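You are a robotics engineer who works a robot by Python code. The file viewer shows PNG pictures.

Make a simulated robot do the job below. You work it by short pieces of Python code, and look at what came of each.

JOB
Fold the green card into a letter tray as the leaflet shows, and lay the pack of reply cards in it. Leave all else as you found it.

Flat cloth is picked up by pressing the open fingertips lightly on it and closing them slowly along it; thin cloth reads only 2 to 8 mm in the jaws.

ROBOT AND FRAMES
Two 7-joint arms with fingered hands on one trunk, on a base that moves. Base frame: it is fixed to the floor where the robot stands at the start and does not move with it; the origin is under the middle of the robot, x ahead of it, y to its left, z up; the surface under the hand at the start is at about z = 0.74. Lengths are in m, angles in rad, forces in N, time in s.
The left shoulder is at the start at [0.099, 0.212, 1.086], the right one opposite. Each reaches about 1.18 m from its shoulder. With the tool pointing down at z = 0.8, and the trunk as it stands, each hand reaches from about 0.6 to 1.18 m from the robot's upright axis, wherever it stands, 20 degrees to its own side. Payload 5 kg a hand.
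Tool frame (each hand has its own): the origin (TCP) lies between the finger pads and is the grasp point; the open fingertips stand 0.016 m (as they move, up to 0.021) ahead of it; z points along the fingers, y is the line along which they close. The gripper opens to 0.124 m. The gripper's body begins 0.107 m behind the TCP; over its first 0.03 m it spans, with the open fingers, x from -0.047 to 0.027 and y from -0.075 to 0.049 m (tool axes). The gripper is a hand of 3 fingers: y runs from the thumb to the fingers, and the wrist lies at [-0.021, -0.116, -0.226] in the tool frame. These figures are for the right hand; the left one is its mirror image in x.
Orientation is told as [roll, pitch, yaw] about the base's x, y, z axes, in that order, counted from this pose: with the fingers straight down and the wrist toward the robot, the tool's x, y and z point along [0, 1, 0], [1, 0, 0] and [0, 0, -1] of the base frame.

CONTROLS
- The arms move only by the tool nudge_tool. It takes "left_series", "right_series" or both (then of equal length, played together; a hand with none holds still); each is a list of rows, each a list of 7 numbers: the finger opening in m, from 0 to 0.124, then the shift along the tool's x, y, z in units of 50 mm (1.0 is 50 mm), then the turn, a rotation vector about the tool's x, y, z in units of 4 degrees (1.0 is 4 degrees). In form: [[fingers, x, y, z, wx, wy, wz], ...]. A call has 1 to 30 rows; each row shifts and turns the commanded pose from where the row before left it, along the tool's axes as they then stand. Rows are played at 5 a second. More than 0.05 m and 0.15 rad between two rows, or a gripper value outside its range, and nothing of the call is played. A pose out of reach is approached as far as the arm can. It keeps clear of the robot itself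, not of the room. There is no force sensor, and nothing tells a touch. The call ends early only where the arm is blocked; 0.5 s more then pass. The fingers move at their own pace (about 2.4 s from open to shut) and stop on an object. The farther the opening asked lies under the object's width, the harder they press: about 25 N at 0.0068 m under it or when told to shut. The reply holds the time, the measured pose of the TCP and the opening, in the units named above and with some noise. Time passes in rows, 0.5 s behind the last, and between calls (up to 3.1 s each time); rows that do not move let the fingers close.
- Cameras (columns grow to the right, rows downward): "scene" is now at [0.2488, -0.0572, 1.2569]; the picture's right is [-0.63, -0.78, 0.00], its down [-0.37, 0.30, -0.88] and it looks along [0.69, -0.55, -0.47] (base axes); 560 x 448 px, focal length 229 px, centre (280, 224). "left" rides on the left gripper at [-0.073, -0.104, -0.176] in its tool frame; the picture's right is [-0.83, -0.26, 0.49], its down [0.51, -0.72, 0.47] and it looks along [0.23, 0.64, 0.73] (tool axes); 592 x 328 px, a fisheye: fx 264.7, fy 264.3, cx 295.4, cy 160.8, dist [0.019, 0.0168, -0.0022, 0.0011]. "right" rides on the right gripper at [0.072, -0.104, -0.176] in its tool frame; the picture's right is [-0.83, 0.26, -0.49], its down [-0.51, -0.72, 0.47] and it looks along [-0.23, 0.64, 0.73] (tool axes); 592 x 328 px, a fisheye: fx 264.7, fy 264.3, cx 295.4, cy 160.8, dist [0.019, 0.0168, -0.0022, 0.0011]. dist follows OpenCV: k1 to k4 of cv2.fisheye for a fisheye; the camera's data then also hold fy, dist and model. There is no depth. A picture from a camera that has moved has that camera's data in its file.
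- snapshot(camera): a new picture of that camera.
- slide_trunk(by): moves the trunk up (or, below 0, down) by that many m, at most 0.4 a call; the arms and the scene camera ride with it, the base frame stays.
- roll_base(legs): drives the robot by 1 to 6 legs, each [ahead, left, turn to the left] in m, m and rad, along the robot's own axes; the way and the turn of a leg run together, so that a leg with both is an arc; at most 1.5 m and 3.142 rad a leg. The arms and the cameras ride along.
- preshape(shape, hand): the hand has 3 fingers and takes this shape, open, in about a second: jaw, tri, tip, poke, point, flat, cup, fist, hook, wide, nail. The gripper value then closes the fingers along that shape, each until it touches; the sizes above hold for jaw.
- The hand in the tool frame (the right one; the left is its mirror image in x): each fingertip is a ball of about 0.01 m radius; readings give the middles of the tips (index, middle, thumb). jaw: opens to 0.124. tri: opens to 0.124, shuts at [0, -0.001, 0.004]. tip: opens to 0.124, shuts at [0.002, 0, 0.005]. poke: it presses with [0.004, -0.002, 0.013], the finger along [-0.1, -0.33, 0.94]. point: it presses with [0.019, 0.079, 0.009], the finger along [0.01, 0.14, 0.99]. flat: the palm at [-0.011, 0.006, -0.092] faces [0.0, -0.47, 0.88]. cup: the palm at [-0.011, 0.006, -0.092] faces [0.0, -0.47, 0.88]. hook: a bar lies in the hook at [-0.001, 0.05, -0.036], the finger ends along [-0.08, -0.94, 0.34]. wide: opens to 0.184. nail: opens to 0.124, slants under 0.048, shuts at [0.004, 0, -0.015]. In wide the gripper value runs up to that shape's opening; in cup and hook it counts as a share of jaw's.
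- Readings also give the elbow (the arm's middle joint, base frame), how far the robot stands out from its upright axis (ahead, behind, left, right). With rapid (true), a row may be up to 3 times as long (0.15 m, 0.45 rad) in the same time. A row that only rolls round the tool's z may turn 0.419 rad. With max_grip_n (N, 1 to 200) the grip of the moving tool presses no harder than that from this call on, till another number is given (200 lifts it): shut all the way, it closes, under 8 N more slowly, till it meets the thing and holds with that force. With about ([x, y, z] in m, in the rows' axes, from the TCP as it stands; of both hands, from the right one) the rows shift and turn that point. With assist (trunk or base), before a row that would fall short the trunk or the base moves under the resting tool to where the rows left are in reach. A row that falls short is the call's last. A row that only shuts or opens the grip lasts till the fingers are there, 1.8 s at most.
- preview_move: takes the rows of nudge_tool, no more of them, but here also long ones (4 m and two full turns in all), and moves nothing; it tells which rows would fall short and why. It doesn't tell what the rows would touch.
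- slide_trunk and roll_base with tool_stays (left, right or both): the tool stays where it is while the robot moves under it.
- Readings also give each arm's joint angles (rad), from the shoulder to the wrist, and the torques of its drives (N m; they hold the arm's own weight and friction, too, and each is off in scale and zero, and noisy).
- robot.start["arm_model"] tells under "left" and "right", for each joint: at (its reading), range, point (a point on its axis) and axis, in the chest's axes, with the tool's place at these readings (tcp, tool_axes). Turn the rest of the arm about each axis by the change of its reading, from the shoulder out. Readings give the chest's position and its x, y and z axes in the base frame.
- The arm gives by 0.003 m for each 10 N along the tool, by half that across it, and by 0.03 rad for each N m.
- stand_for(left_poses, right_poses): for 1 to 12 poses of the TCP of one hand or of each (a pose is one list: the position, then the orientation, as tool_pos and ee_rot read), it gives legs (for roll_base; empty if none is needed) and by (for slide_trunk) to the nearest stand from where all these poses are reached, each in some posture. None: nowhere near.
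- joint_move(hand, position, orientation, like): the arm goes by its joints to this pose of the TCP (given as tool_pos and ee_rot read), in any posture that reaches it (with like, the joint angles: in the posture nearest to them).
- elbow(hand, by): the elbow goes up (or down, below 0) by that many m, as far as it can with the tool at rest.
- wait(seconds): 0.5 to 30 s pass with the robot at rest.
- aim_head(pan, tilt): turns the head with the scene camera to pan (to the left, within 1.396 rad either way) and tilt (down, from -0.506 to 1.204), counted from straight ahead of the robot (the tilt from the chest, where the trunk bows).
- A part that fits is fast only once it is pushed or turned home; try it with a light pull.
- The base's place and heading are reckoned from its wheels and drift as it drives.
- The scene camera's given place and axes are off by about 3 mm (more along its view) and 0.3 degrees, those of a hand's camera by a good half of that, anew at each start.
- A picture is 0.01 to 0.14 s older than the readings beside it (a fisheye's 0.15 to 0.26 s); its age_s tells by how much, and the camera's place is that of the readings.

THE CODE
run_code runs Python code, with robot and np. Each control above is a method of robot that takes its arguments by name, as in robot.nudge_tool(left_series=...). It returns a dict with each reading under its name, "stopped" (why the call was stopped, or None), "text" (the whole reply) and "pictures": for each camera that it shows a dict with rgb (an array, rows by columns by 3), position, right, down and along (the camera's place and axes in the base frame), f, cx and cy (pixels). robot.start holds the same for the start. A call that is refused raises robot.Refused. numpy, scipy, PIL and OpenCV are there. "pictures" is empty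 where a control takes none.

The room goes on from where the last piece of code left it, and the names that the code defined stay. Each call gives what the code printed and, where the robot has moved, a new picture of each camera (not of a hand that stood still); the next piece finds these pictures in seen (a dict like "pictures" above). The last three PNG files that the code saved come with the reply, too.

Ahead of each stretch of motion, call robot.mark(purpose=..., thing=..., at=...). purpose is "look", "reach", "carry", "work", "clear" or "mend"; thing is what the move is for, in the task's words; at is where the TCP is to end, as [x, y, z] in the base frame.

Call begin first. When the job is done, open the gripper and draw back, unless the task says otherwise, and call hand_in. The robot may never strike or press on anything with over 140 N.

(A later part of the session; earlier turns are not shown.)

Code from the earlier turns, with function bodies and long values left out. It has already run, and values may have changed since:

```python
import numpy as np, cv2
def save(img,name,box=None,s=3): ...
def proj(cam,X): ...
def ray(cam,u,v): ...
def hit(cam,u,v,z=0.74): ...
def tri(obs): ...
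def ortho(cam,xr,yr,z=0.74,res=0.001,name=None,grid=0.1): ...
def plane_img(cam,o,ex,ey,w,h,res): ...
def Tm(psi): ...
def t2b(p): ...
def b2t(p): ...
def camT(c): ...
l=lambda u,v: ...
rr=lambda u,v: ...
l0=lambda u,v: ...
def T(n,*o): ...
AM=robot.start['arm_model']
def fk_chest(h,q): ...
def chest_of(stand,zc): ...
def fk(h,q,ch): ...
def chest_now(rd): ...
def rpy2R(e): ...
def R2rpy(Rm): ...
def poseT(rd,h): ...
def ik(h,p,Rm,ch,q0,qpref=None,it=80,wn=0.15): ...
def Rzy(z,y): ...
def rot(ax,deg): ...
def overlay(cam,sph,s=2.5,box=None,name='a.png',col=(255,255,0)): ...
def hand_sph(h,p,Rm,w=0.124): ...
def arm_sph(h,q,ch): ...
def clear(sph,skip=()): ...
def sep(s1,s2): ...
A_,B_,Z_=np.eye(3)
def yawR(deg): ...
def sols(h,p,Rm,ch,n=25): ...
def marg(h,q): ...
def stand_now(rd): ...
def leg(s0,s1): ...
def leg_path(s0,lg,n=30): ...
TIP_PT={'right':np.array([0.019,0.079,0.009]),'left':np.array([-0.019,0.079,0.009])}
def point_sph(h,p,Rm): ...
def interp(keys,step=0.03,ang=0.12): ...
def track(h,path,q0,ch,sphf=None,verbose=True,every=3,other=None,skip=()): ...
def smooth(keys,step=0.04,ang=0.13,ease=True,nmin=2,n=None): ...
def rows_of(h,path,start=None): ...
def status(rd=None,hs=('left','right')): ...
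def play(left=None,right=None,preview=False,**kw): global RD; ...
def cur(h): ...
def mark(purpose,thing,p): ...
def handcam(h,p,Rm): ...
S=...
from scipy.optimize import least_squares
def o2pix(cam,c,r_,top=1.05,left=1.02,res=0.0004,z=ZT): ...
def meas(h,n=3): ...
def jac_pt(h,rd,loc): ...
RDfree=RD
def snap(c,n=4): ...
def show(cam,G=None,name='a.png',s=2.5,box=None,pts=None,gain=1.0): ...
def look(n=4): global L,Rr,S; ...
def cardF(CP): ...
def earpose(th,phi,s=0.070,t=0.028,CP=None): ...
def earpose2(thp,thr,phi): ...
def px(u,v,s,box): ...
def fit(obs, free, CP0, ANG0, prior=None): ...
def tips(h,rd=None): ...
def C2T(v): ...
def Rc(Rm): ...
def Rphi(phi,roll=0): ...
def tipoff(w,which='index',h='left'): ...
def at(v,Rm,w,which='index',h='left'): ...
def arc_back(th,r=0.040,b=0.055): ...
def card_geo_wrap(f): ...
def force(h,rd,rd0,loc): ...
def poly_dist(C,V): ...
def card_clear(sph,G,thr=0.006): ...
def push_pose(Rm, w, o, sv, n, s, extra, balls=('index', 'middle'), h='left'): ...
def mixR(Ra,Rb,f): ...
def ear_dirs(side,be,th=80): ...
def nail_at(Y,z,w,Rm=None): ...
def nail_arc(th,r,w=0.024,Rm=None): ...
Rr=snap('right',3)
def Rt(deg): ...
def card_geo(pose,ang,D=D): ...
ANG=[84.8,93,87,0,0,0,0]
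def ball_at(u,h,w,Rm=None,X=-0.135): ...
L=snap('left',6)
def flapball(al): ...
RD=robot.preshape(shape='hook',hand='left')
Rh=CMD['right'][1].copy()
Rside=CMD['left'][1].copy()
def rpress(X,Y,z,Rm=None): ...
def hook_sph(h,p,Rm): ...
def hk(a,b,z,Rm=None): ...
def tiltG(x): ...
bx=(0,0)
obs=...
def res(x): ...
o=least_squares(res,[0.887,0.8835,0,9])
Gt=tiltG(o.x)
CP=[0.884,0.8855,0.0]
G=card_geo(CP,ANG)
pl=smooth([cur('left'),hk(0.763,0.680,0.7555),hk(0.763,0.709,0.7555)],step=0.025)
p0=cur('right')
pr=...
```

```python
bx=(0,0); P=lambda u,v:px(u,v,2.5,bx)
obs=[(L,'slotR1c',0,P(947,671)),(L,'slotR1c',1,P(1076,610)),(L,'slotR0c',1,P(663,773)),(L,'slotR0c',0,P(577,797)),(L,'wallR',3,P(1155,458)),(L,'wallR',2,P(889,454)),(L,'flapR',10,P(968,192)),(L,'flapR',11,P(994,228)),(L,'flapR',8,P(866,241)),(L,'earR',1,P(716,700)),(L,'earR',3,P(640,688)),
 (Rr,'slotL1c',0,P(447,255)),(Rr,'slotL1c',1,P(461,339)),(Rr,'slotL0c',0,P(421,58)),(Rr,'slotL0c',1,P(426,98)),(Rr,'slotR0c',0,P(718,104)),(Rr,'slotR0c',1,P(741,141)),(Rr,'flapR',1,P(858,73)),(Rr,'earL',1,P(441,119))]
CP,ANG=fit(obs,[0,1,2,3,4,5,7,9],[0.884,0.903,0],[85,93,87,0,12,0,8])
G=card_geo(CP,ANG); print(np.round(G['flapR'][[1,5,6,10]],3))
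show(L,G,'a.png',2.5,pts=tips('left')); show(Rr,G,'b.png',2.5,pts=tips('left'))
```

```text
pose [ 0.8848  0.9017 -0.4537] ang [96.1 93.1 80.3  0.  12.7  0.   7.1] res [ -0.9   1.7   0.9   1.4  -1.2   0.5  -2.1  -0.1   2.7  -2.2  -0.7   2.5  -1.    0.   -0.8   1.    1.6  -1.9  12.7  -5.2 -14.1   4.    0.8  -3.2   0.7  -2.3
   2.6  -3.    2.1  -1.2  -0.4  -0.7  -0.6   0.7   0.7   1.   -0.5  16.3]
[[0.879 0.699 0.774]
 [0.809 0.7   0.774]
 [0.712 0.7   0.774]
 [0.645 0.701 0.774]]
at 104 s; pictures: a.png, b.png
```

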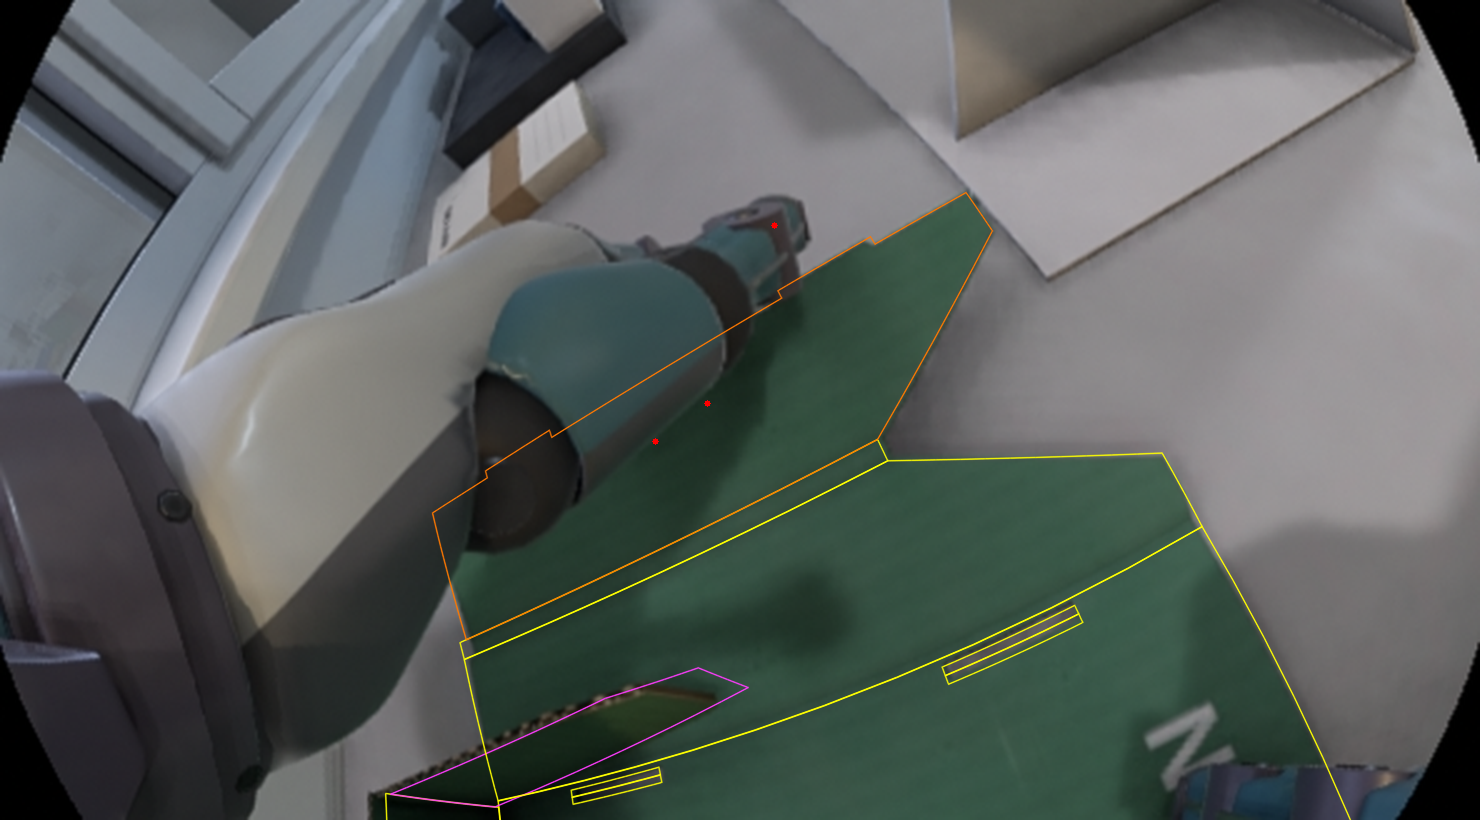

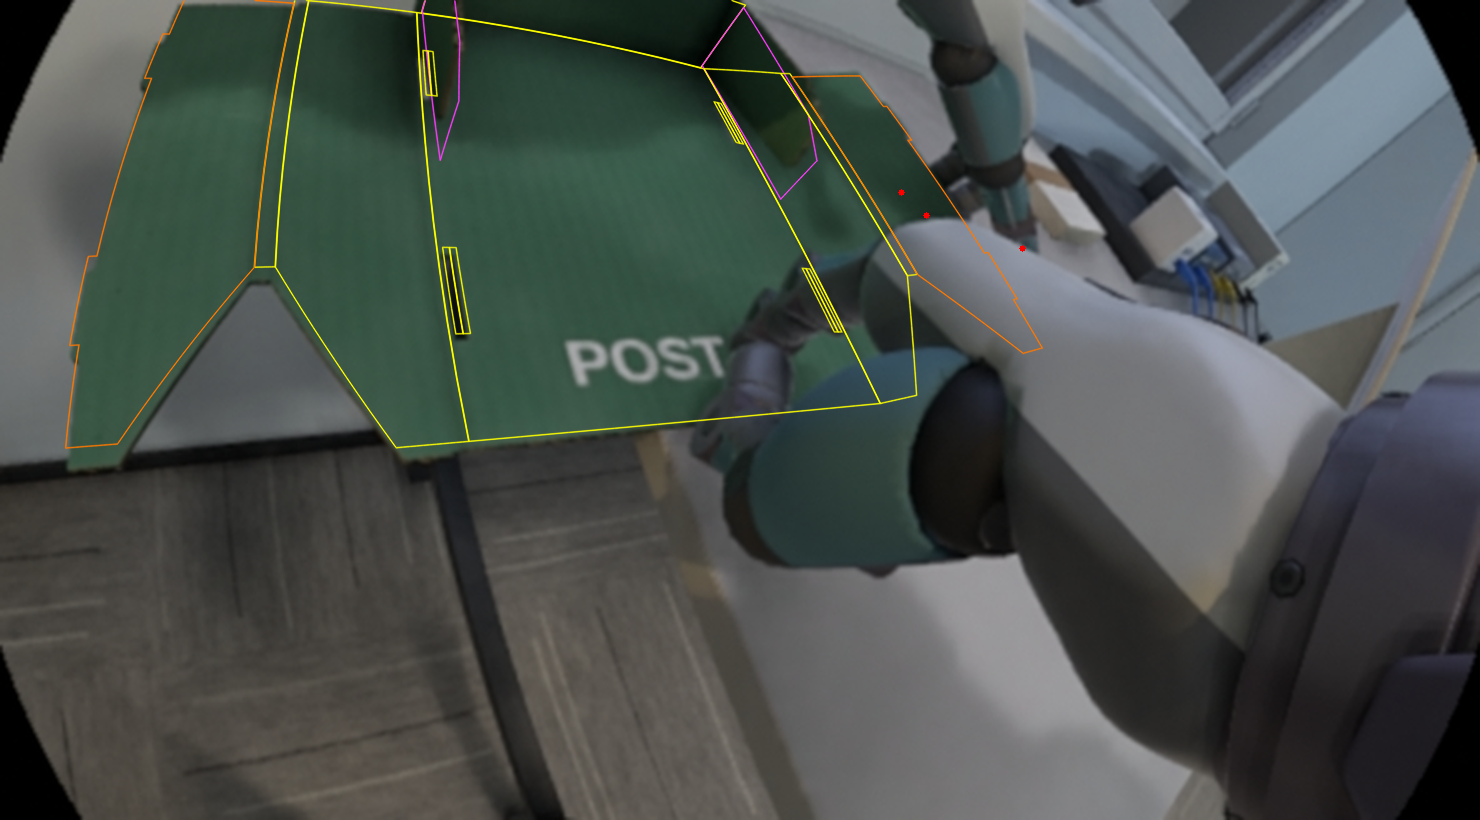

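```python
ANG=[85,93,86,0,12.7,0,7.1]
hb=CP[1]-0.0895+0.001+0.002
def pol(th,r,a=0.763): t=np.radians(th); return hk(a,hb-r*np.cos(t),0.741+r*np.sin(t)-0.001)
keys=[cur('left'),pol(16,0.100),pol(27,0.098),pol(42,0.099),pol(58,0.099),pol(75,0.098),pol(90,0.095),pol(105,0.092)]
pa=smooth(keys,step=0.014)
pb=smooth([pa[-1],pol(100,0.105),pol(94,0.122),pol(95,0.150)],step=0.016)
ch=chest_now(RD); oth=arm_sph('right',np.array(RD['right_joint angles']),ch)+point_sph('right',*poseT(RD,'right'))
track('left',pa+pb,np.array(RD['left_joint angles']),ch,sphf=hook_sph,other=oth,skip=('table',),every=4)
mark('work','right side wall of the green card (fold up)',pa[-1][0])
play(left=pa)
look(1); Lk,Rk,Sk=L,Rr,S
mark('clear','right side wall of the green card',pb[-1][0])
play(left=pb)
look(3)
show(Rk,None,'a.png',2.5); show(Rr,G,'b.png',2.5); show(L,G,'c.png',2.5)
```

```text
0 [0.759 0.759 0.744] [ 0.98  0.51 -1.17  1.36  0.98 -0.76 -0.09] e0.000 m0.91 leaf 0.100 el [0.7  1.3  1.07] sep 0.077
4 [0.759 0.785 0.788] [ 0.99  0.59 -1.15  1.5   0.98 -0.82 -0.03] e0.000 m0.99 leaf 0.123 el [0.71 1.34 1.08] sep 0.099
8 [0.759 0.83  0.819] [ 0.98  0.7  -1.13  1.64  0.99 -0.85  0.  ] e0.000 m0.87 leaf 0.159 el [0.72 1.38 1.1 ] sep 0.108
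12 [0.759 0.881 0.816] [ 0.93  0.8  -1.12  1.72  1.   -0.82 -0.  ] e0.000 m0.79 wall2 0.180 el [0.72 1.43 1.11] sep 0.079
16 [0.759 0.874 0.837] [ 0.95  0.8  -1.12  1.75  1.01 -0.85  0.01] e0.000 m0.77 leaf 0.168 el [0.73 1.43 1.11] sep 0.097
20 [0.759 0.875 0.874] [ 0.99  0.82 -1.1   1.79  1.03 -0.9   0.04] e0.000 m0.72 leaf 0.152 el [0.74 1.43 1.13] sep 0.117
left p [0.7615 0.8831 0.8163] err mm [ 2.2 -2.3  2.4] rot deg [-0.3 -0.4 -0.3] w 0.0396 q [ 0.92  0.8  -1.12  1.73  1.   -0.81 -0.01] el [0.73 1.43 1.11] wall2 0.179
left p [0.7606 0.8727 0.8751] err mm [ 1.3 -2.   0.7] rot deg [ 0.  -0.2 -0.2] w 0.0402 q [ 0.99  0.82 -1.1   1.79  1.03 -0.9   0.03] el [0.74 1.43 1.13] wall2 0.175
at 110 s; pictures: scene, right, left, a.png, b.png, c.png
```

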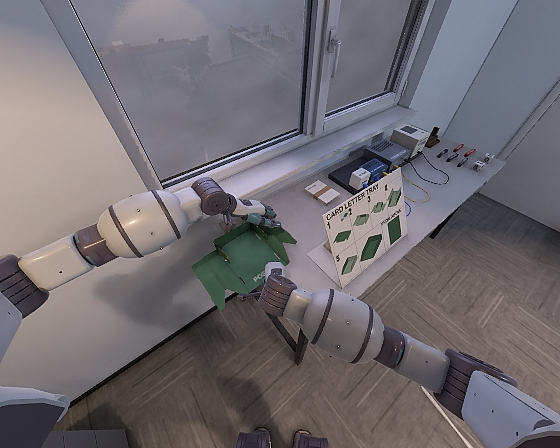

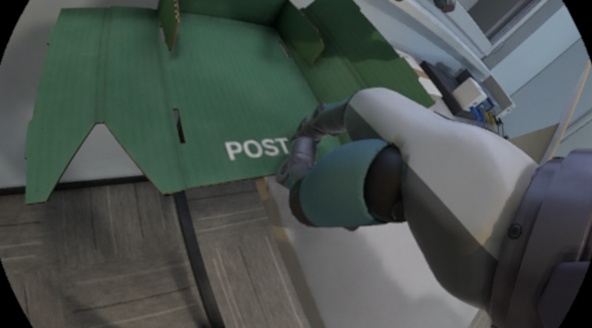

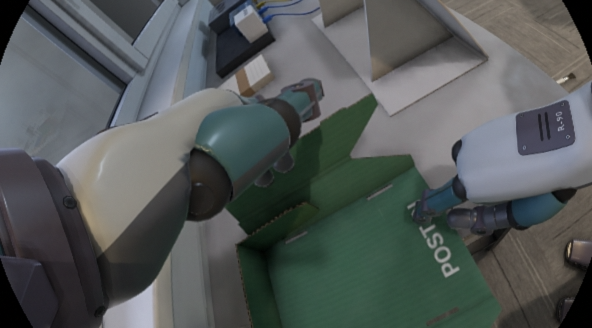

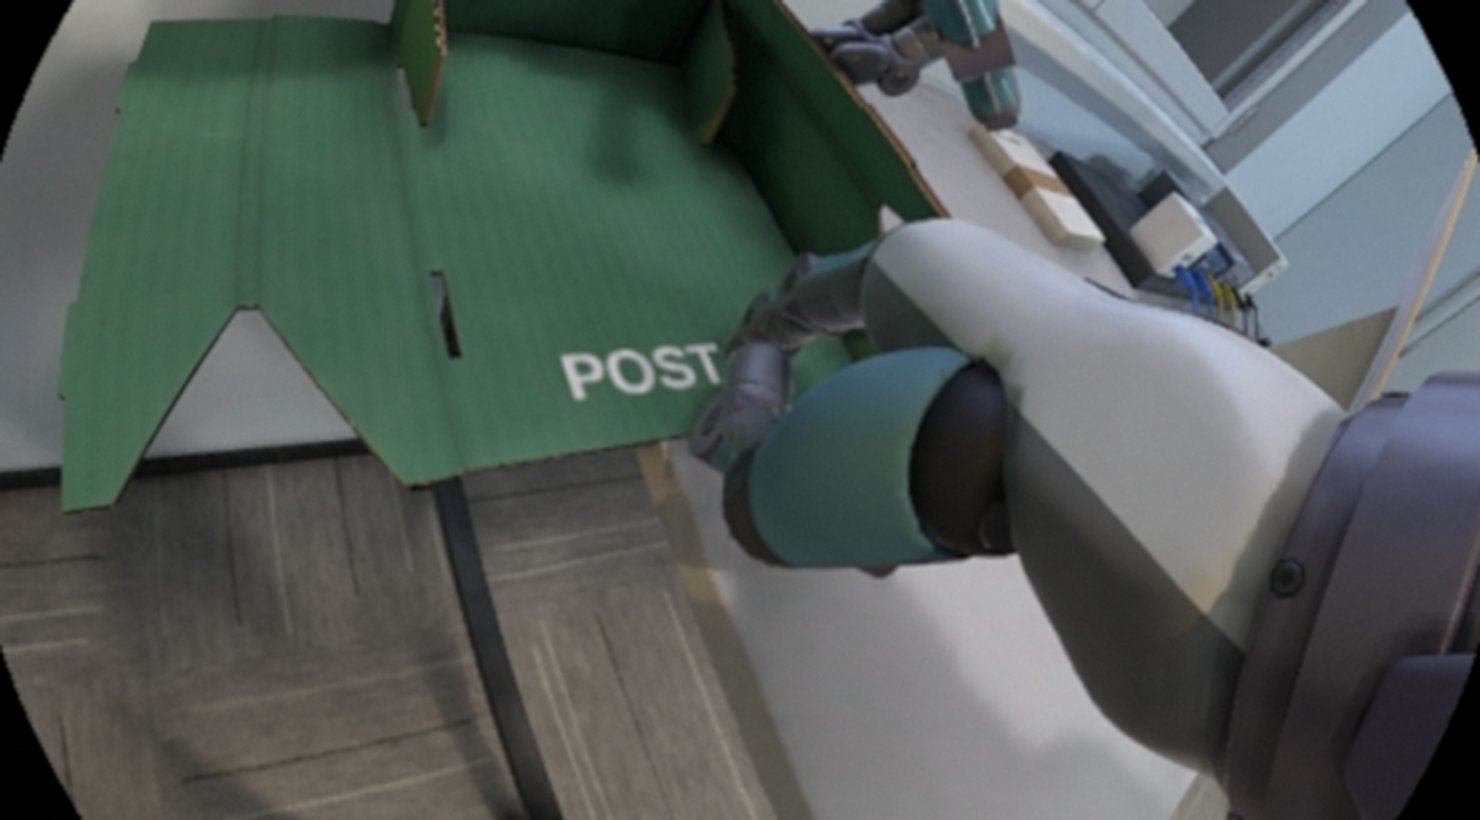

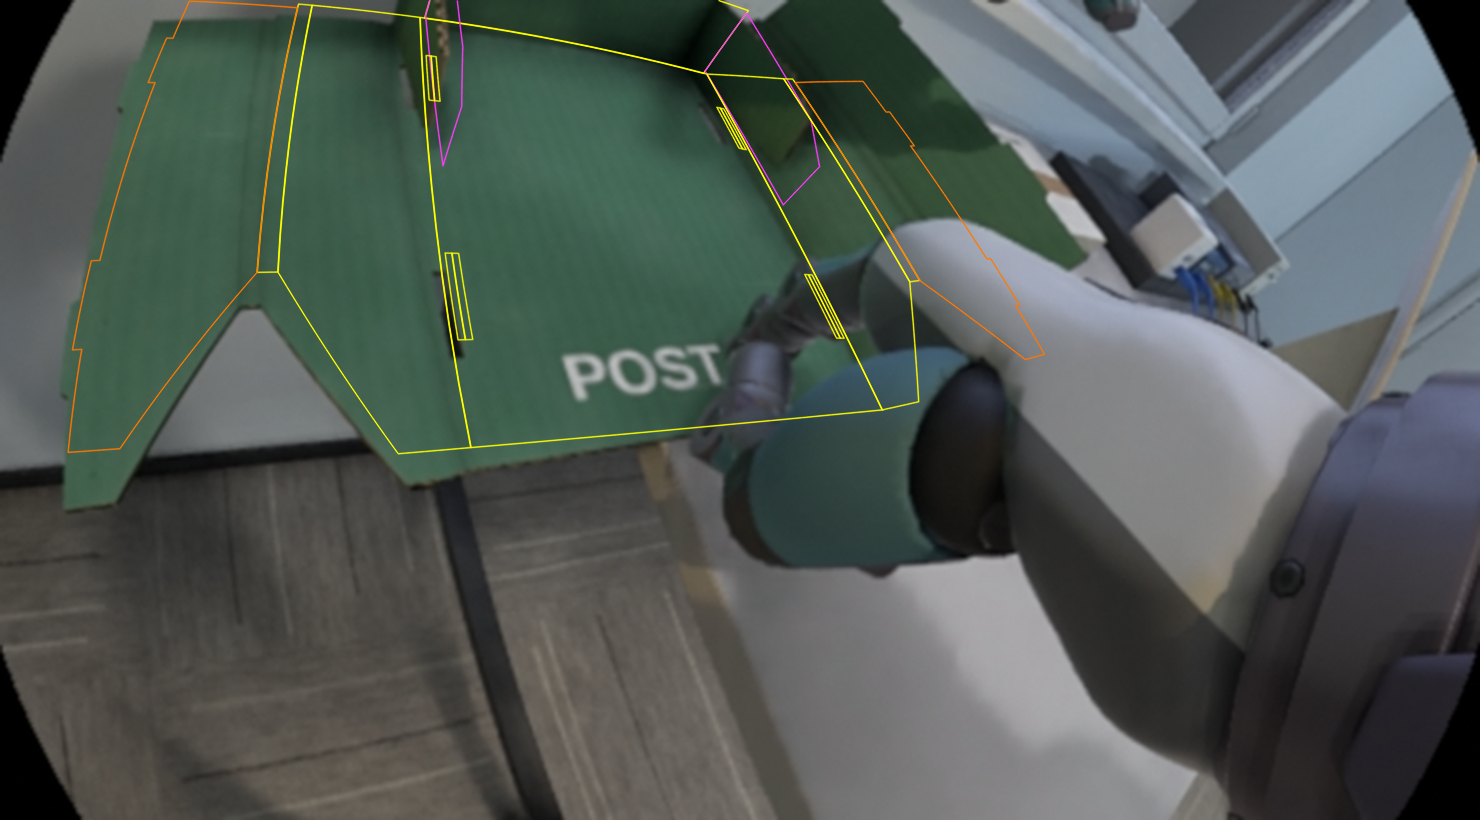

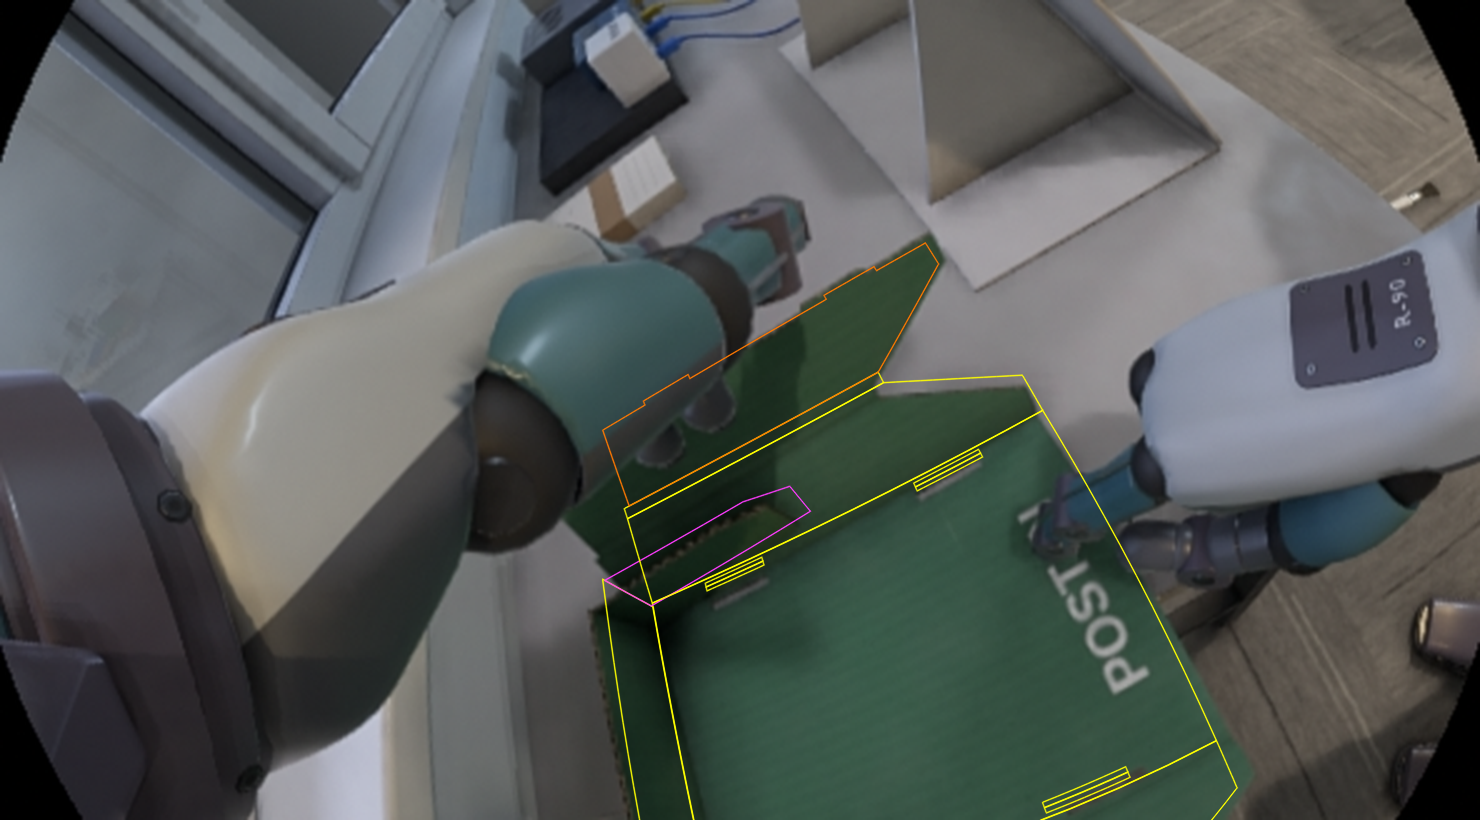

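```python
obs=[(L,'slotR1c',0,P(920,497)),(L,'slotR1c',1,P(982,463)),(L,'slotR0c',1,P(768,581)),(L,'slotR0c',0,P(714,607)),(L,'wallR',3,P(1026,388)),(L,'wallR',2,P(878,395)),(L,'flapR',10,P(932,234)),(L,'flapR',11,P(945,260)),(L,'slotL1c',1,P(1141,771)),(L,'back',2,P(590,612)),(L,'earR',1,P(795,528)),
 (Rr,'slotL1c',0,P(437,271)),(Rr,'slotL1c',1,P(456,357)),(Rr,'slotL0c',0,P(402,68)),(Rr,'slotR0c',0,P(703,105)),(Rr,'slotR0c',1,P(727,143)),(Rr,'flapR',10,P(1088,258)),(Rr,'earL',1,P(425,125)),(Rr,'earR',1,P(778,166)),(Rr,'base',3,P(462,472))]
CP,ANG=fit(obs,[0,1,2,3,4,5,7,9],CP,[85,93,86,0,50,0,5])
G=card_geo(CP,ANG); print(np.round(G['flapR'][[1,5,6,10]],3))
show(L,G,'a.png',2.5); show(Rr,G,'b.png',2.5)
Gk=card_geo(CP,[ANG[0],ANG[1],92,0,88,0,45]); show(Lk,Gk,'c.png',2.5)
```

```text
pose [0.8814 0.9168 2.3079] ang [82.8 91.5 85.6  0.  50.7  0.  27.9] res [-0.6  0.5  0.4 -0.6 -0.6 -0.6 -1.8  0.4 -0.3 -3.2 -0.8 -1.2  0.6 -0.8  0.5 -0.7  2.8  1.6 -1.   0.5  1.7 -0.5 -0.9 -1.2 -1.2  0.6  0.9 -2.9 -0.9 -0.9 -0.8
  0.5  0.2 -0.9  0.  -0.1  0.4 -0.1  1.1 -0.3]
[[0.883 0.778 0.845]
 [0.813 0.775 0.845]
 [0.716 0.771 0.845]
 [0.649 0.768 0.845]]
at 110 s; pictures: a.png, b.png, c.png
```

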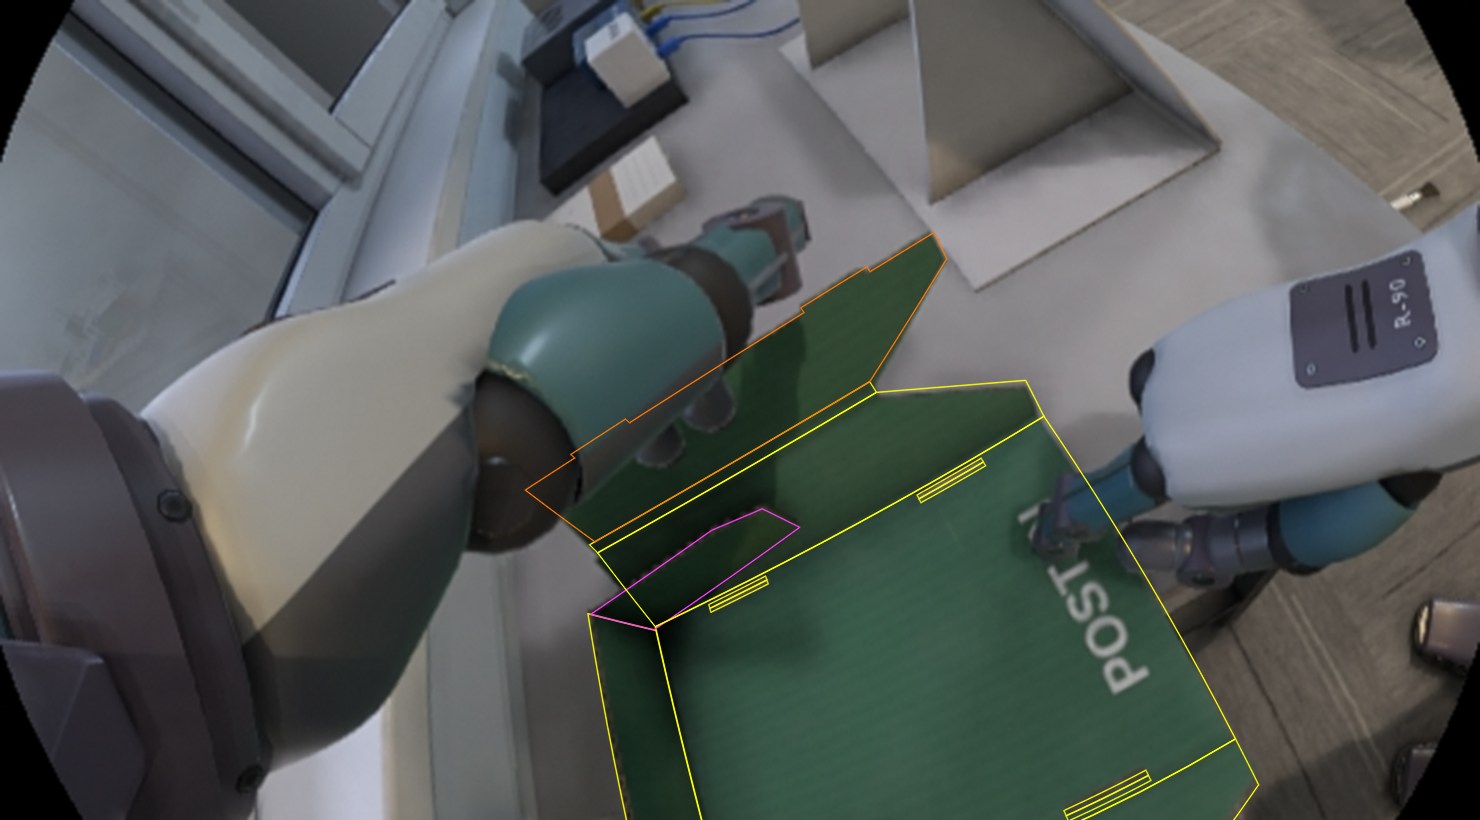

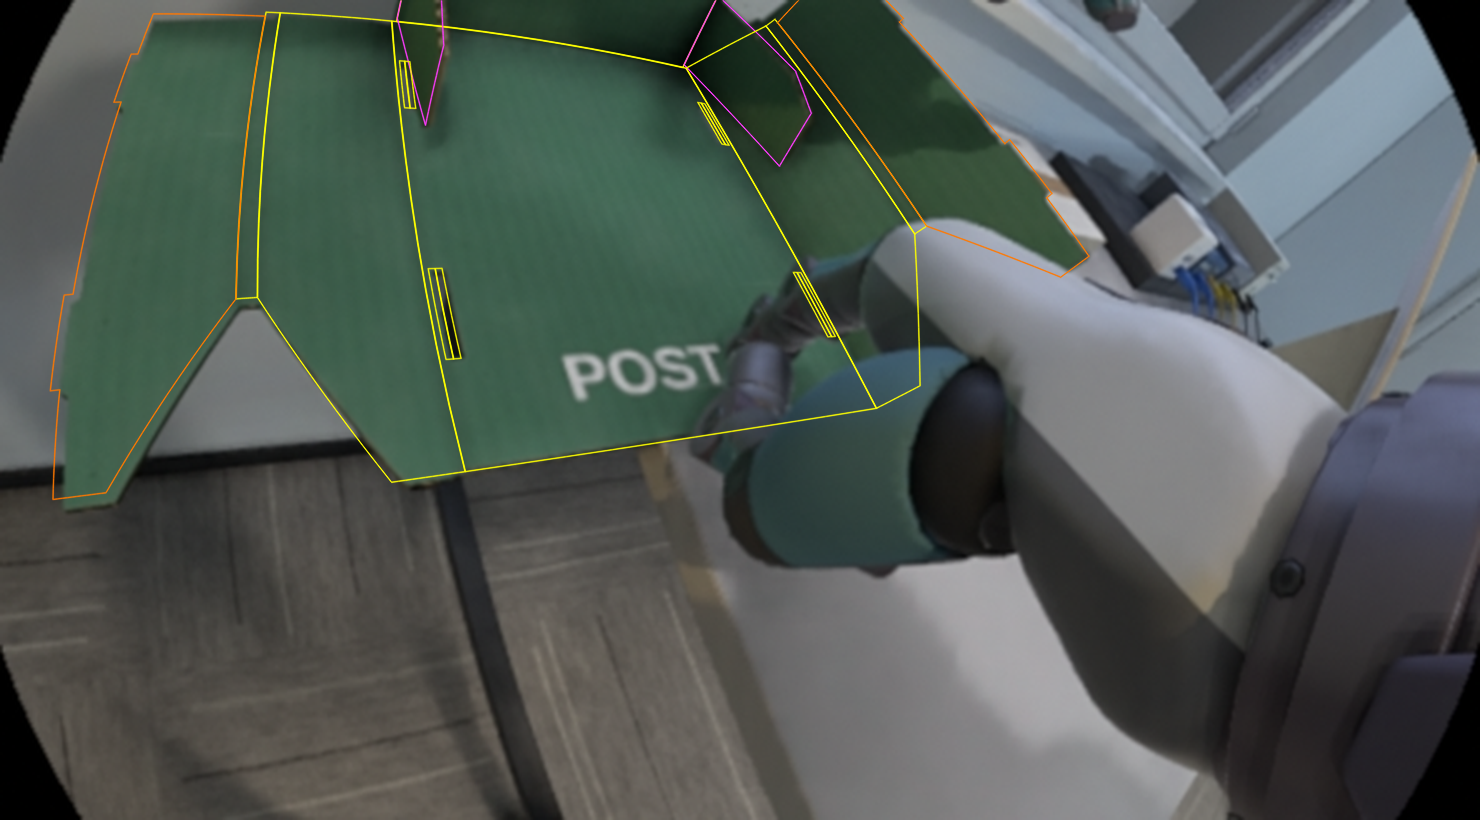

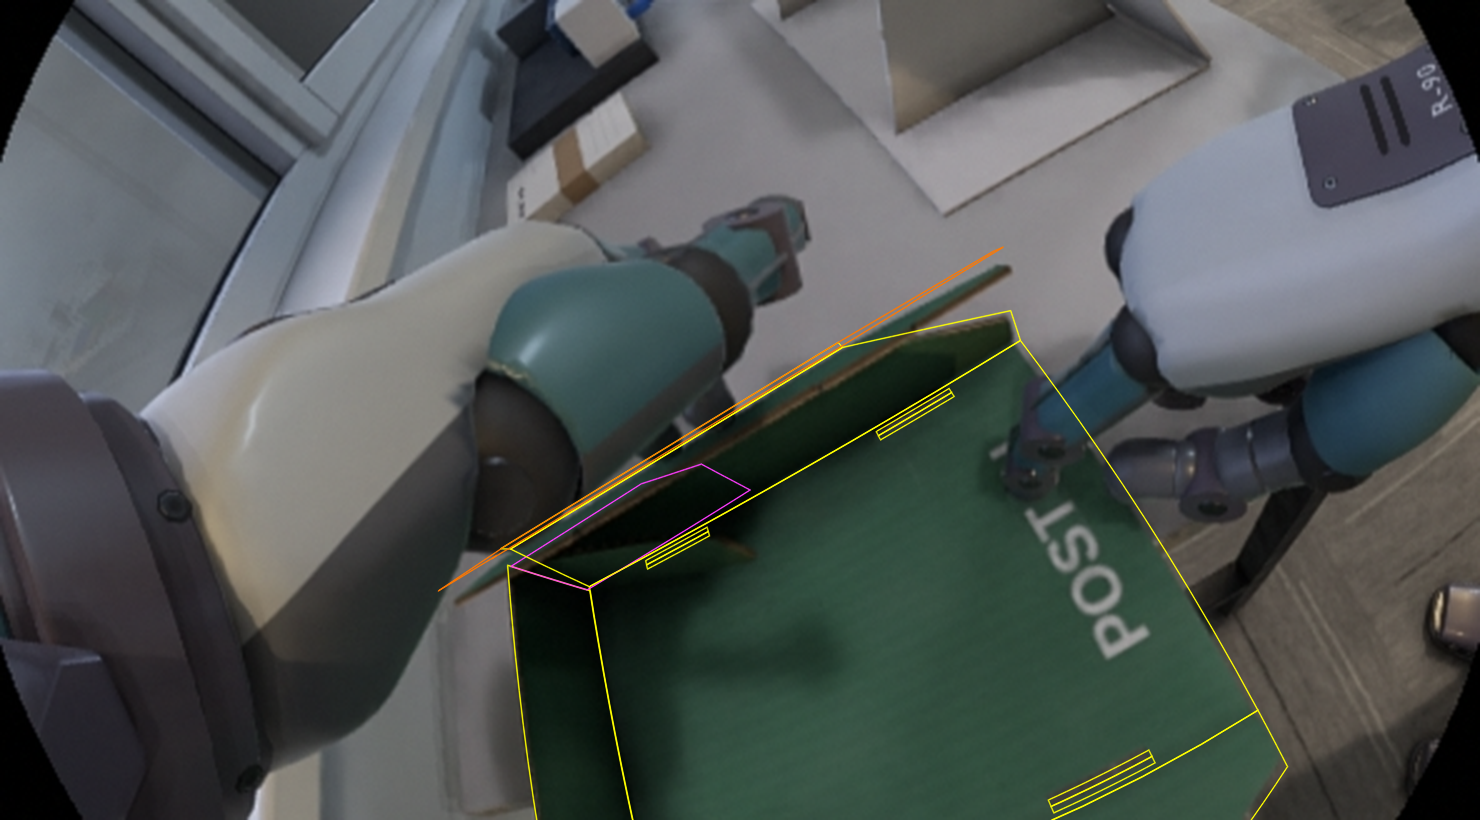

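```python
ch=chest_now(RD); ql=np.array(RD['left_joint angles']); qr=np.array(RD['right_joint angles'])
print('shoulder',fk('left',ql,ch)[2][:3])
p0=cur('right'); dr=np.array([0.02,-0.094,0])
CP_now=list(CP); CP=[0.900,0.833,5.0]
W,H=0.0895,0.0565
def lpose(u,z,tilt,w,X=-0.118,side=1,which='fingers'):
    Rm=Rt(tilt); return at([X,side*(W-u),z],Rm,w,which)
for tilt in (35,45,55,65):
    k=lpose(-0.10,-0.035,tilt,0.124)
    pl=smooth([cur('left'),lpose(-0.06,0.10,tilt*0.3,0.124),lpose(-0.145,0.03,tilt*0.8,0.124),lpose(-0.145,-0.03,tilt,0.124),k])
    print('tilt',tilt); track('left',pl,ql,ch,every=6)
pr=smooth([p0,(p0[0]+dr,Rh,0.124)],step=0.012)
track('right',pr,qr,ch,sphf=point_sph,skip=('table',));
CP=CP_now
```

```text
shoulder [[0.2727 1.2825 1.3626]
 [0.3263 1.3469 1.3626]
 [0.4472 1.3825 1.294 ]]
tilt 35
0 [0.759 0.888 0.874] [ 0.97  0.85 -1.1   1.82  1.03 -0.88  0.04] e0.000 m0.69 table 0.120 el [0.73 1.45 1.13] 
6 [0.757 1.084 0.803] [ 0.71  1.28 -1.24  1.93  1.33 -0.1  -0.33] e0.000 m0.58 table 0.108 el [0.69 1.63 1.22] 
12 [0.757 1.072 0.669] [ 0.86  1.05 -1.72  1.5   0.98  0.6   0.01] e0.000 m0.84 table 0.072 el [0.71 1.55 1.15] 
tilt 45
0 [0.759 0.888 0.874] [ 0.97  0.85 -1.09  1.82  1.03 -0.87  0.04] e0.000 m0.69 table 0.120 el [0.73 1.45 1.13] 
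6 [0.757 1.083 0.796] [ 0.99  1.28 -1.63  1.89  1.12  0.14 -0.08] e0.000 m0.62 table 0.108 el [0.71 1.61 1.24] 
12 [0.758 1.065 0.659] [ 0.84  0.97 -1.78  1.36  0.98  0.87  0.02] e0.000 m0.79 table 0.072 el [0.7  1.52 1.12] 
tilt 55
0 [0.759 0.887 0.874] [ 0.97  0.85 -1.09  1.82  1.03 -0.87  0.04] e0.000 m0.69 table 0.120 el [0.73 1.45 1.13] 
6 [0.758 1.071 0.801] [ 0.93  1.27 -1.55  1.88  1.06  0.15 -0.03] e0.000 m0.63 table 0.105 el [0.7  1.61 1.23] 
12 [0.757 1.069 0.65 ] [ 0.73  0.89 -1.68  1.19  0.9   1.1   0.09] e0.000 m0.89 table 0.085 el [0.68 1.51 1.08] 
13 [0.759 1.056 0.65 ] [ 0.74  0.87 -1.68  1.18  0.9   1.08  0.09] e0.000 m0.89 table 0.072 el [0.68 1.5  1.07] 
tilt 65
0 [0.759 0.888 0.873] [ 0.96  0.85 -1.09  1.82  1.03 -0.86  0.04] e0.000 m0.69 table 0.119 el [0.73 1.45 1.13] 
6 [0.758 1.072 0.792] [ 1.11  1.25 -1.83  1.83  1.14  0.37 -0.1 ] e0.000 m0.68 table 0.106 el [0.72 1.6  1.24] 
12 [0.758 1.059 0.643] [ 0.77  0.75 -1.84  0.97  1.02  1.39  0.1 ] e0.000 m0.61 table 0.086 el [0.67 1.45 1.04] 
13 [0.759 1.046 0.643] [ 0.78  0.74 -1.84  0.96  1.02  1.38  0.11] e0.000 m0.63 table 0.072 el [0.67 1.45 1.04] 
0 [0.592 0.91  0.739] [ 0.59  0.42 -1.16  1.91 -0.07 -1.43  1.21] e0.000 m0.58 leg 0.100 el [0.09 0.77 0.95] 
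3 [0.598 0.882 0.739] [ 0.61  0.45 -1.14  1.89 -0.03 -1.39  1.19] e0.000 m0.62 leg 0.103 el [0.09 0.76 0.96] 
6 [0.605 0.851 0.739] [ 0.63  0.47 -1.12  1.86  0.01 -1.35  1.17] e0.000 m0.65 leg 0.109 el [0.09 0.75 0.97] 
9 [0.611 0.823 0.739] [ 0.66  0.49 -1.1   1.83  0.05 -1.31  1.15] e0.000 m0.68 leaf 0.092 el [0.09 0.74 0.98] 
10 [0.611 0.82  0.739] [ 0.66  0.49 -1.1   1.82  0.05 -1.31  1.14] e0.000 m0.69 leaf 0.089 el [0.09 0.74 0.98]
at 110 s; pictures: none, as the robot has not moved
```

```python
CP=[0.900,0.833,5.0]
kend=lpose(-0.150,-0.030,55,0.124)
mark('reach','left side wall of the green card',kend[0])
RD=robot.preshape(shape='jaw',hand='left'); print(RD['stopped'],RD['left_grip_width'],RD['left_fingertips'])
pl=smooth([cur('left'),(cur('left')[0]+[0,0.07,0.005],mixR(Rside,Rt(55),0.12),0.124),lpose(-0.09,0.095,25,0.124),lpose(-0.165,0.035,45,0.124),lpose(-0.165,-0.015,54,0.124),kend],step=0.035,ang=0.11)
p0=cur('right'); q1=p0[0]+[0.0205,-0.097,0.002]
pr=smooth([p0,(p0[0]+[0.001,-0.005,0.002],Rh,0.124),(q1,Rh,0.124)],n=len(pl)-2)+[(q1+[-0.0003,0.0015,-0.001],Rh,0.124),(q1+[-0.0005,0.003,-0.002],Rh,0.124)]
print(len(pl))
mark('work','green card (draw it back onto the table; left hand goes beside the left wall)',pr[-1][0])
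play(left=pl,right=pr)
look(3)
G=card_geo(CP,ANG)
print(force('right',RD,RDfree,TIP_PT['right'])); print(tips('left'),tips('right'))
show(L,G,'a.png',2.5); show(Rr,G,'b.png',2.5); show(S,G,'c.png',5,(170,170,350,320))
```

```text
None 0.1164 [[-0.0078, 0.0685, 0.0054], [0.0161, 0.0703, 0.0042], [-0.0097, -0.0648, 0.0049]]
14
left p [0.7557 1.1026 0.6542] err mm [ 1.6 -3.3 -0.9] rot deg [-0.4 -0.3  0.3] w 0.1211 q [ 0.02  0.46 -0.05  1.2   2.48 -1.04 -2.22] el [0.43 1.53 0.93] drawers 0.187
right p [0.615  0.8201 0.7447] err mm [3.8 0.4 5.7] rot deg [-0.9 -2.1  0.5] w 0.0001 q [ 0.65  0.5  -1.09  1.84  0.02 -1.29  1.15] el [0.09 0.73 0.98] leaf 0.114
[ 0.1065  3.6474 12.864 ]
[[0.7506 1.0586 0.7084]
 [0.7747 1.0597 0.7107]
 [0.7519 1.1415 0.5935]] [[0.6882 0.7825 0.7491]
 [0.5966 0.8157 0.8137]
 [0.6565 0.8149 0.7785]]
at 115 s; pictures: scene, right, left, a.png, b.png, c.png
```

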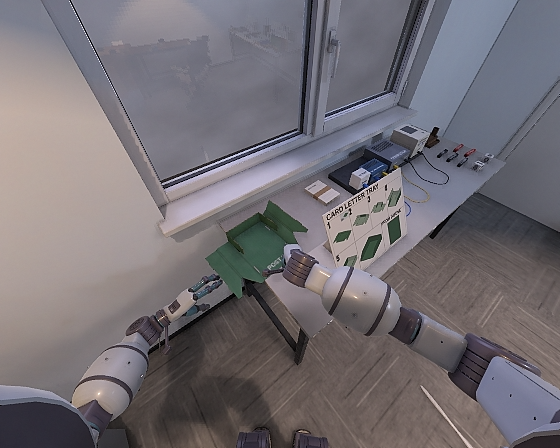

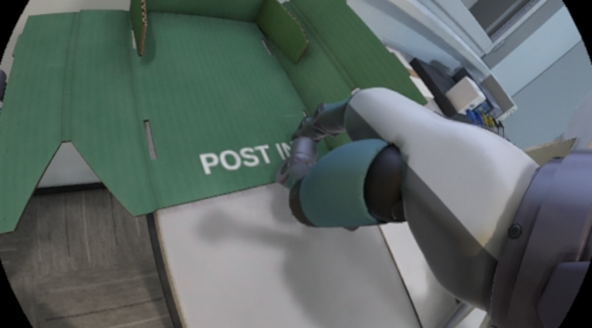

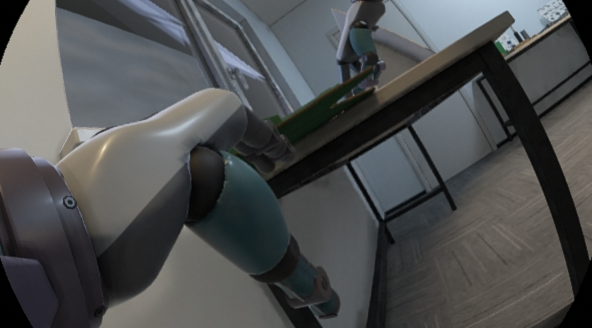

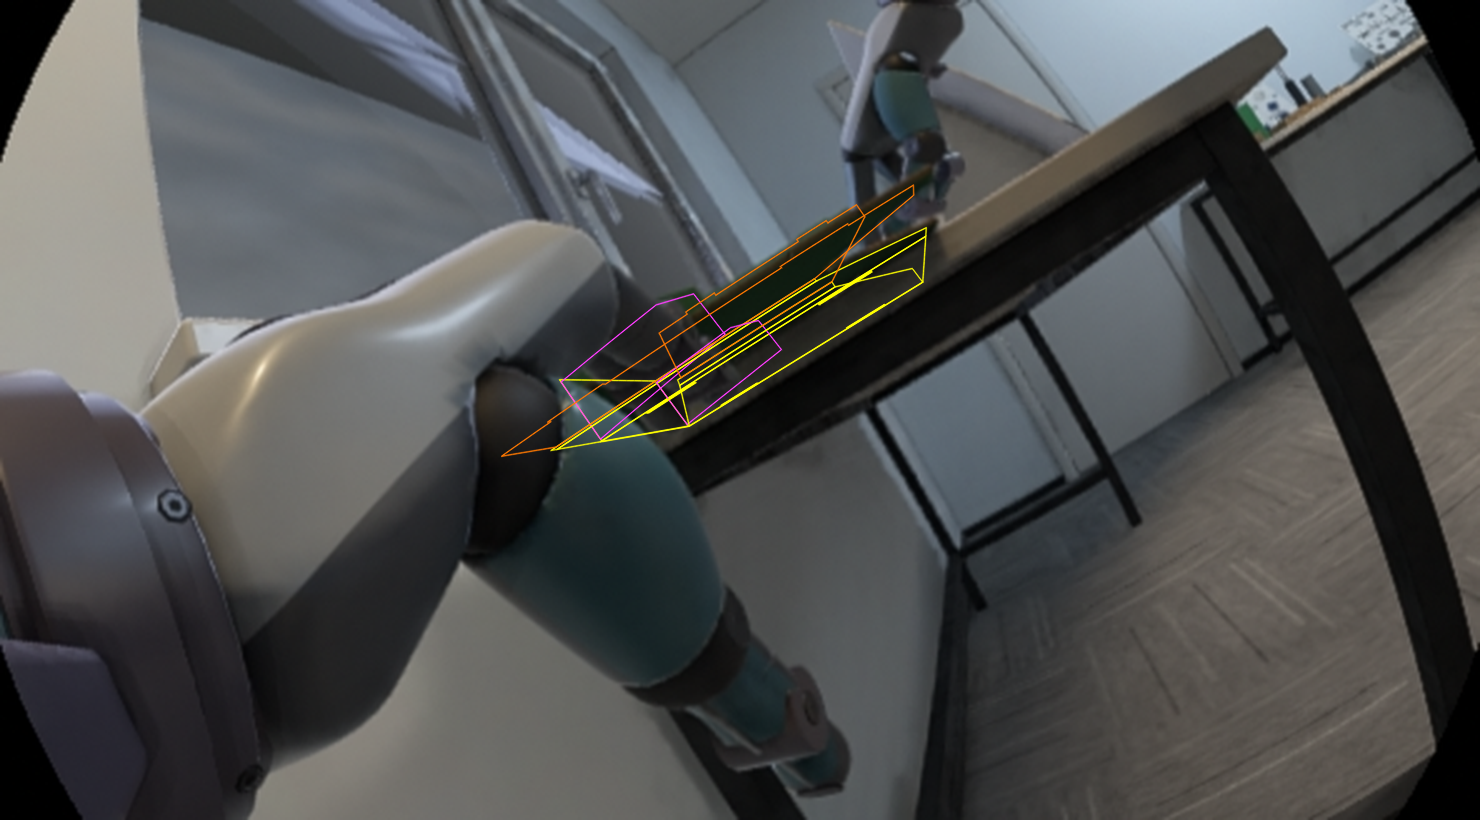

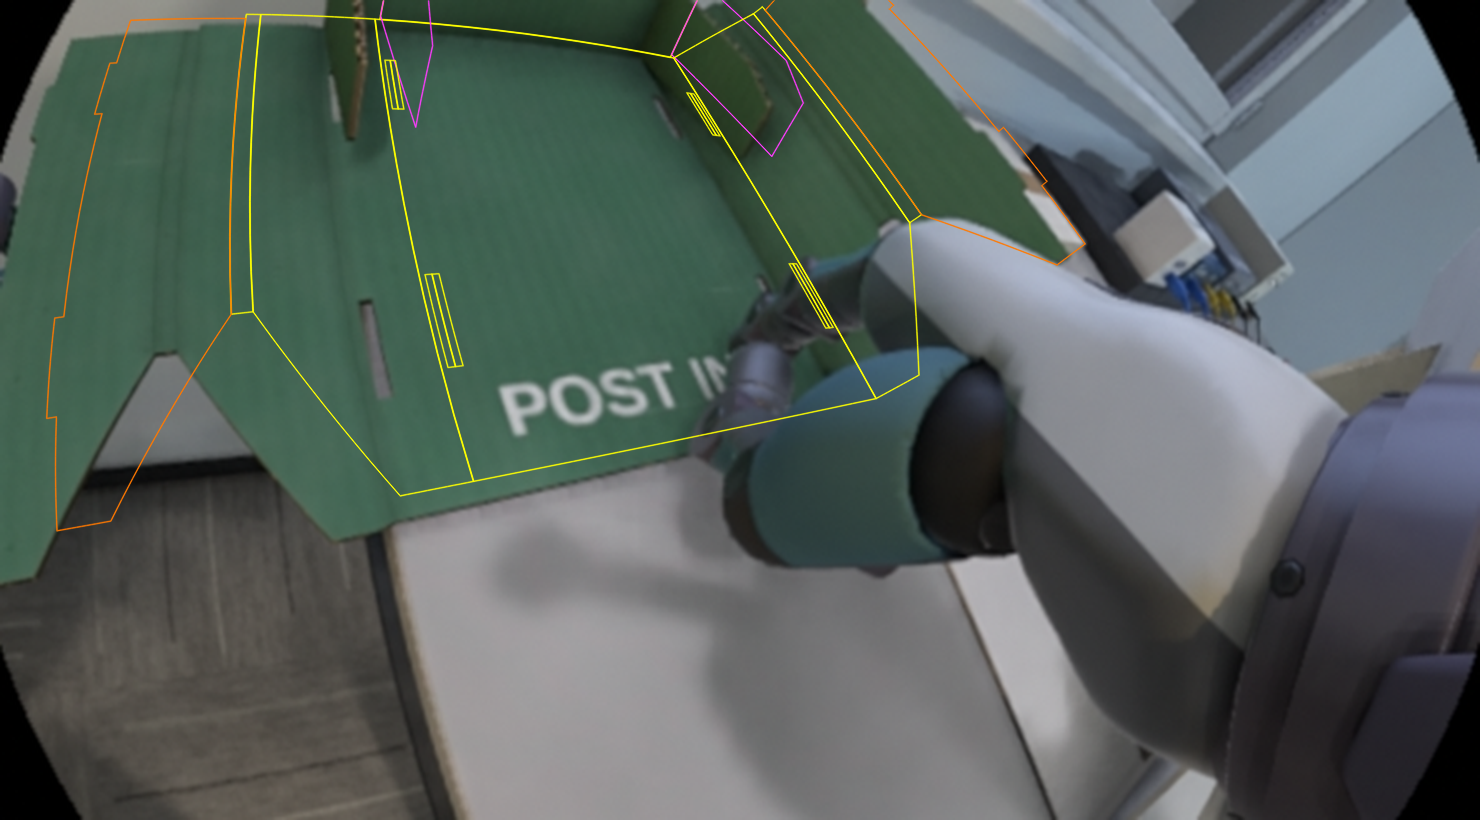

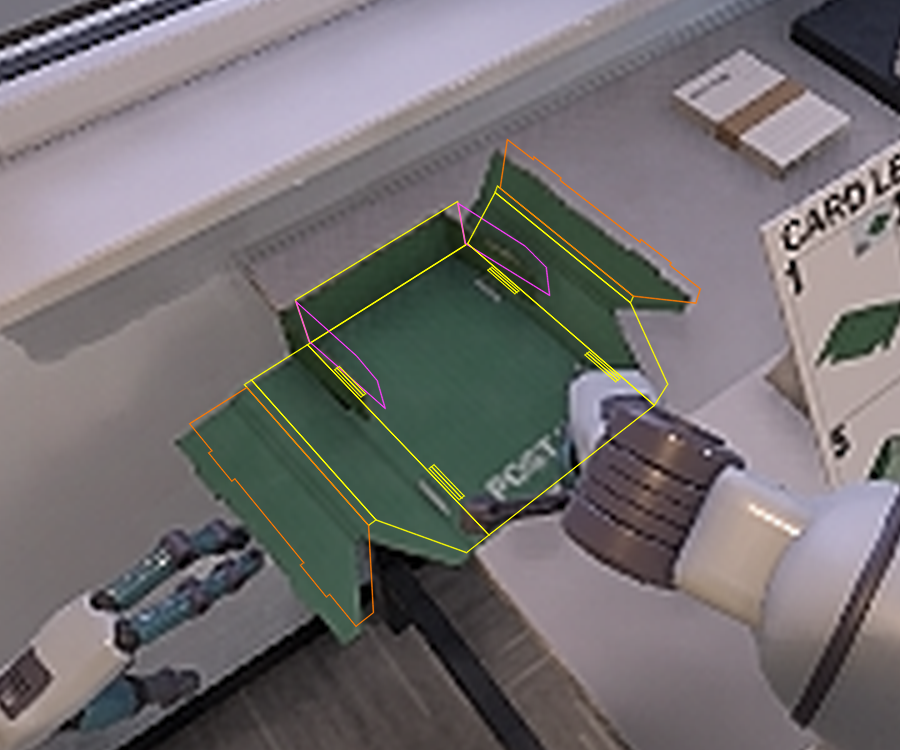

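```python
obs=[(Rr,'slotL1c',0,P(366,300)),(Rr,'slotL1c',1,P(384,398)),(Rr,'slotL0c',0,P(333,76)),(Rr,'slotL0c',1,P(338,122)),(Rr,'slotR0c',0,P(657,98)),(Rr,'slotR0c',1,P(681,137)),(Rr,'slotR1c',0,P(760,277)),(Rr,'flapR',10,P(1070,246)),(Rr,'earL',1,P(352,139)),(Rr,'earR',1,P(742,155)),(Rr,'wallL',3,P(338,541)),(Rr,'wallL',2,P(176,352)),(Rr,'flapL',1,P(72,40)),(Rr,'flapL',11,P(36,576)),(Rr,'base',1,P(643,56)),(L,'flapL',10,P(932,169))]
CP,ANG=fit(obs,[0,1,2,3,4,5,6,7],[0.895,0.853,5],ANG)
G=card_geo(CP,ANG); print(np.round(G['base'],3)); print(np.round(G['flapL'][[1,5,6,10]],3))
show(Rr,G,'b.png',2.5); ortho(Rr,(0.6,0.95),(0.68,1.08),0.7415,0.0004,'a.png',0.05)
o_,Rz_=cardF(CP); print('right tips in card',np.round((tips('right')-o_)@Rz_,4)); print('left',np.round((tips('left')-o_)@Rz_,4))
print(np.round(AM['left']['range'],2))
```

```text
pose [0.8903 0.8582 5.7266] ang [82.1 91.3 85.3 -1.8 54.7  0.  27.9] res [ 0.3 -0.5  1.7  0.5  1.1 -3.1  1.  -0.8 -0.1 -1.7  0.7  0.2  0.4 -1.2  0.7 -0.2 -0.  -0.6 -0.1  0.9 -4.4  0.7  1.5 -1.3 -0.2  0.7  0.8  0.  -1.   0.2  2.8
 -2.7]
[[0.881 0.947 0.742]
 [0.899 0.769 0.742]
 [0.654 0.745 0.742]
 [0.637 0.923 0.742]]
[[0.866 1.064 0.738]
 [0.796 1.057 0.738]
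 [0.699 1.048 0.738]
 [0.633 1.041 0.738]]
right tips in card [[-0.2086 -0.0552  0.0083]
 [-0.2965 -0.013   0.0729]
 [-0.2369 -0.0198  0.0377]]
left [[-0.1191  0.2133 -0.0324]
 [-0.0949  0.212  -0.0301]
 [-0.1095  0.2957 -0.1473]]
[[-1.15  2.97]
 [-0.4   2.57]
 [-2.57  2.57]
 [ 0.03  2.51]
 [-2.86  2.86]
 [-2.01  2.01]
 [-3.    3.  ]]
at 115 s; pictures: b.png, a.png
```

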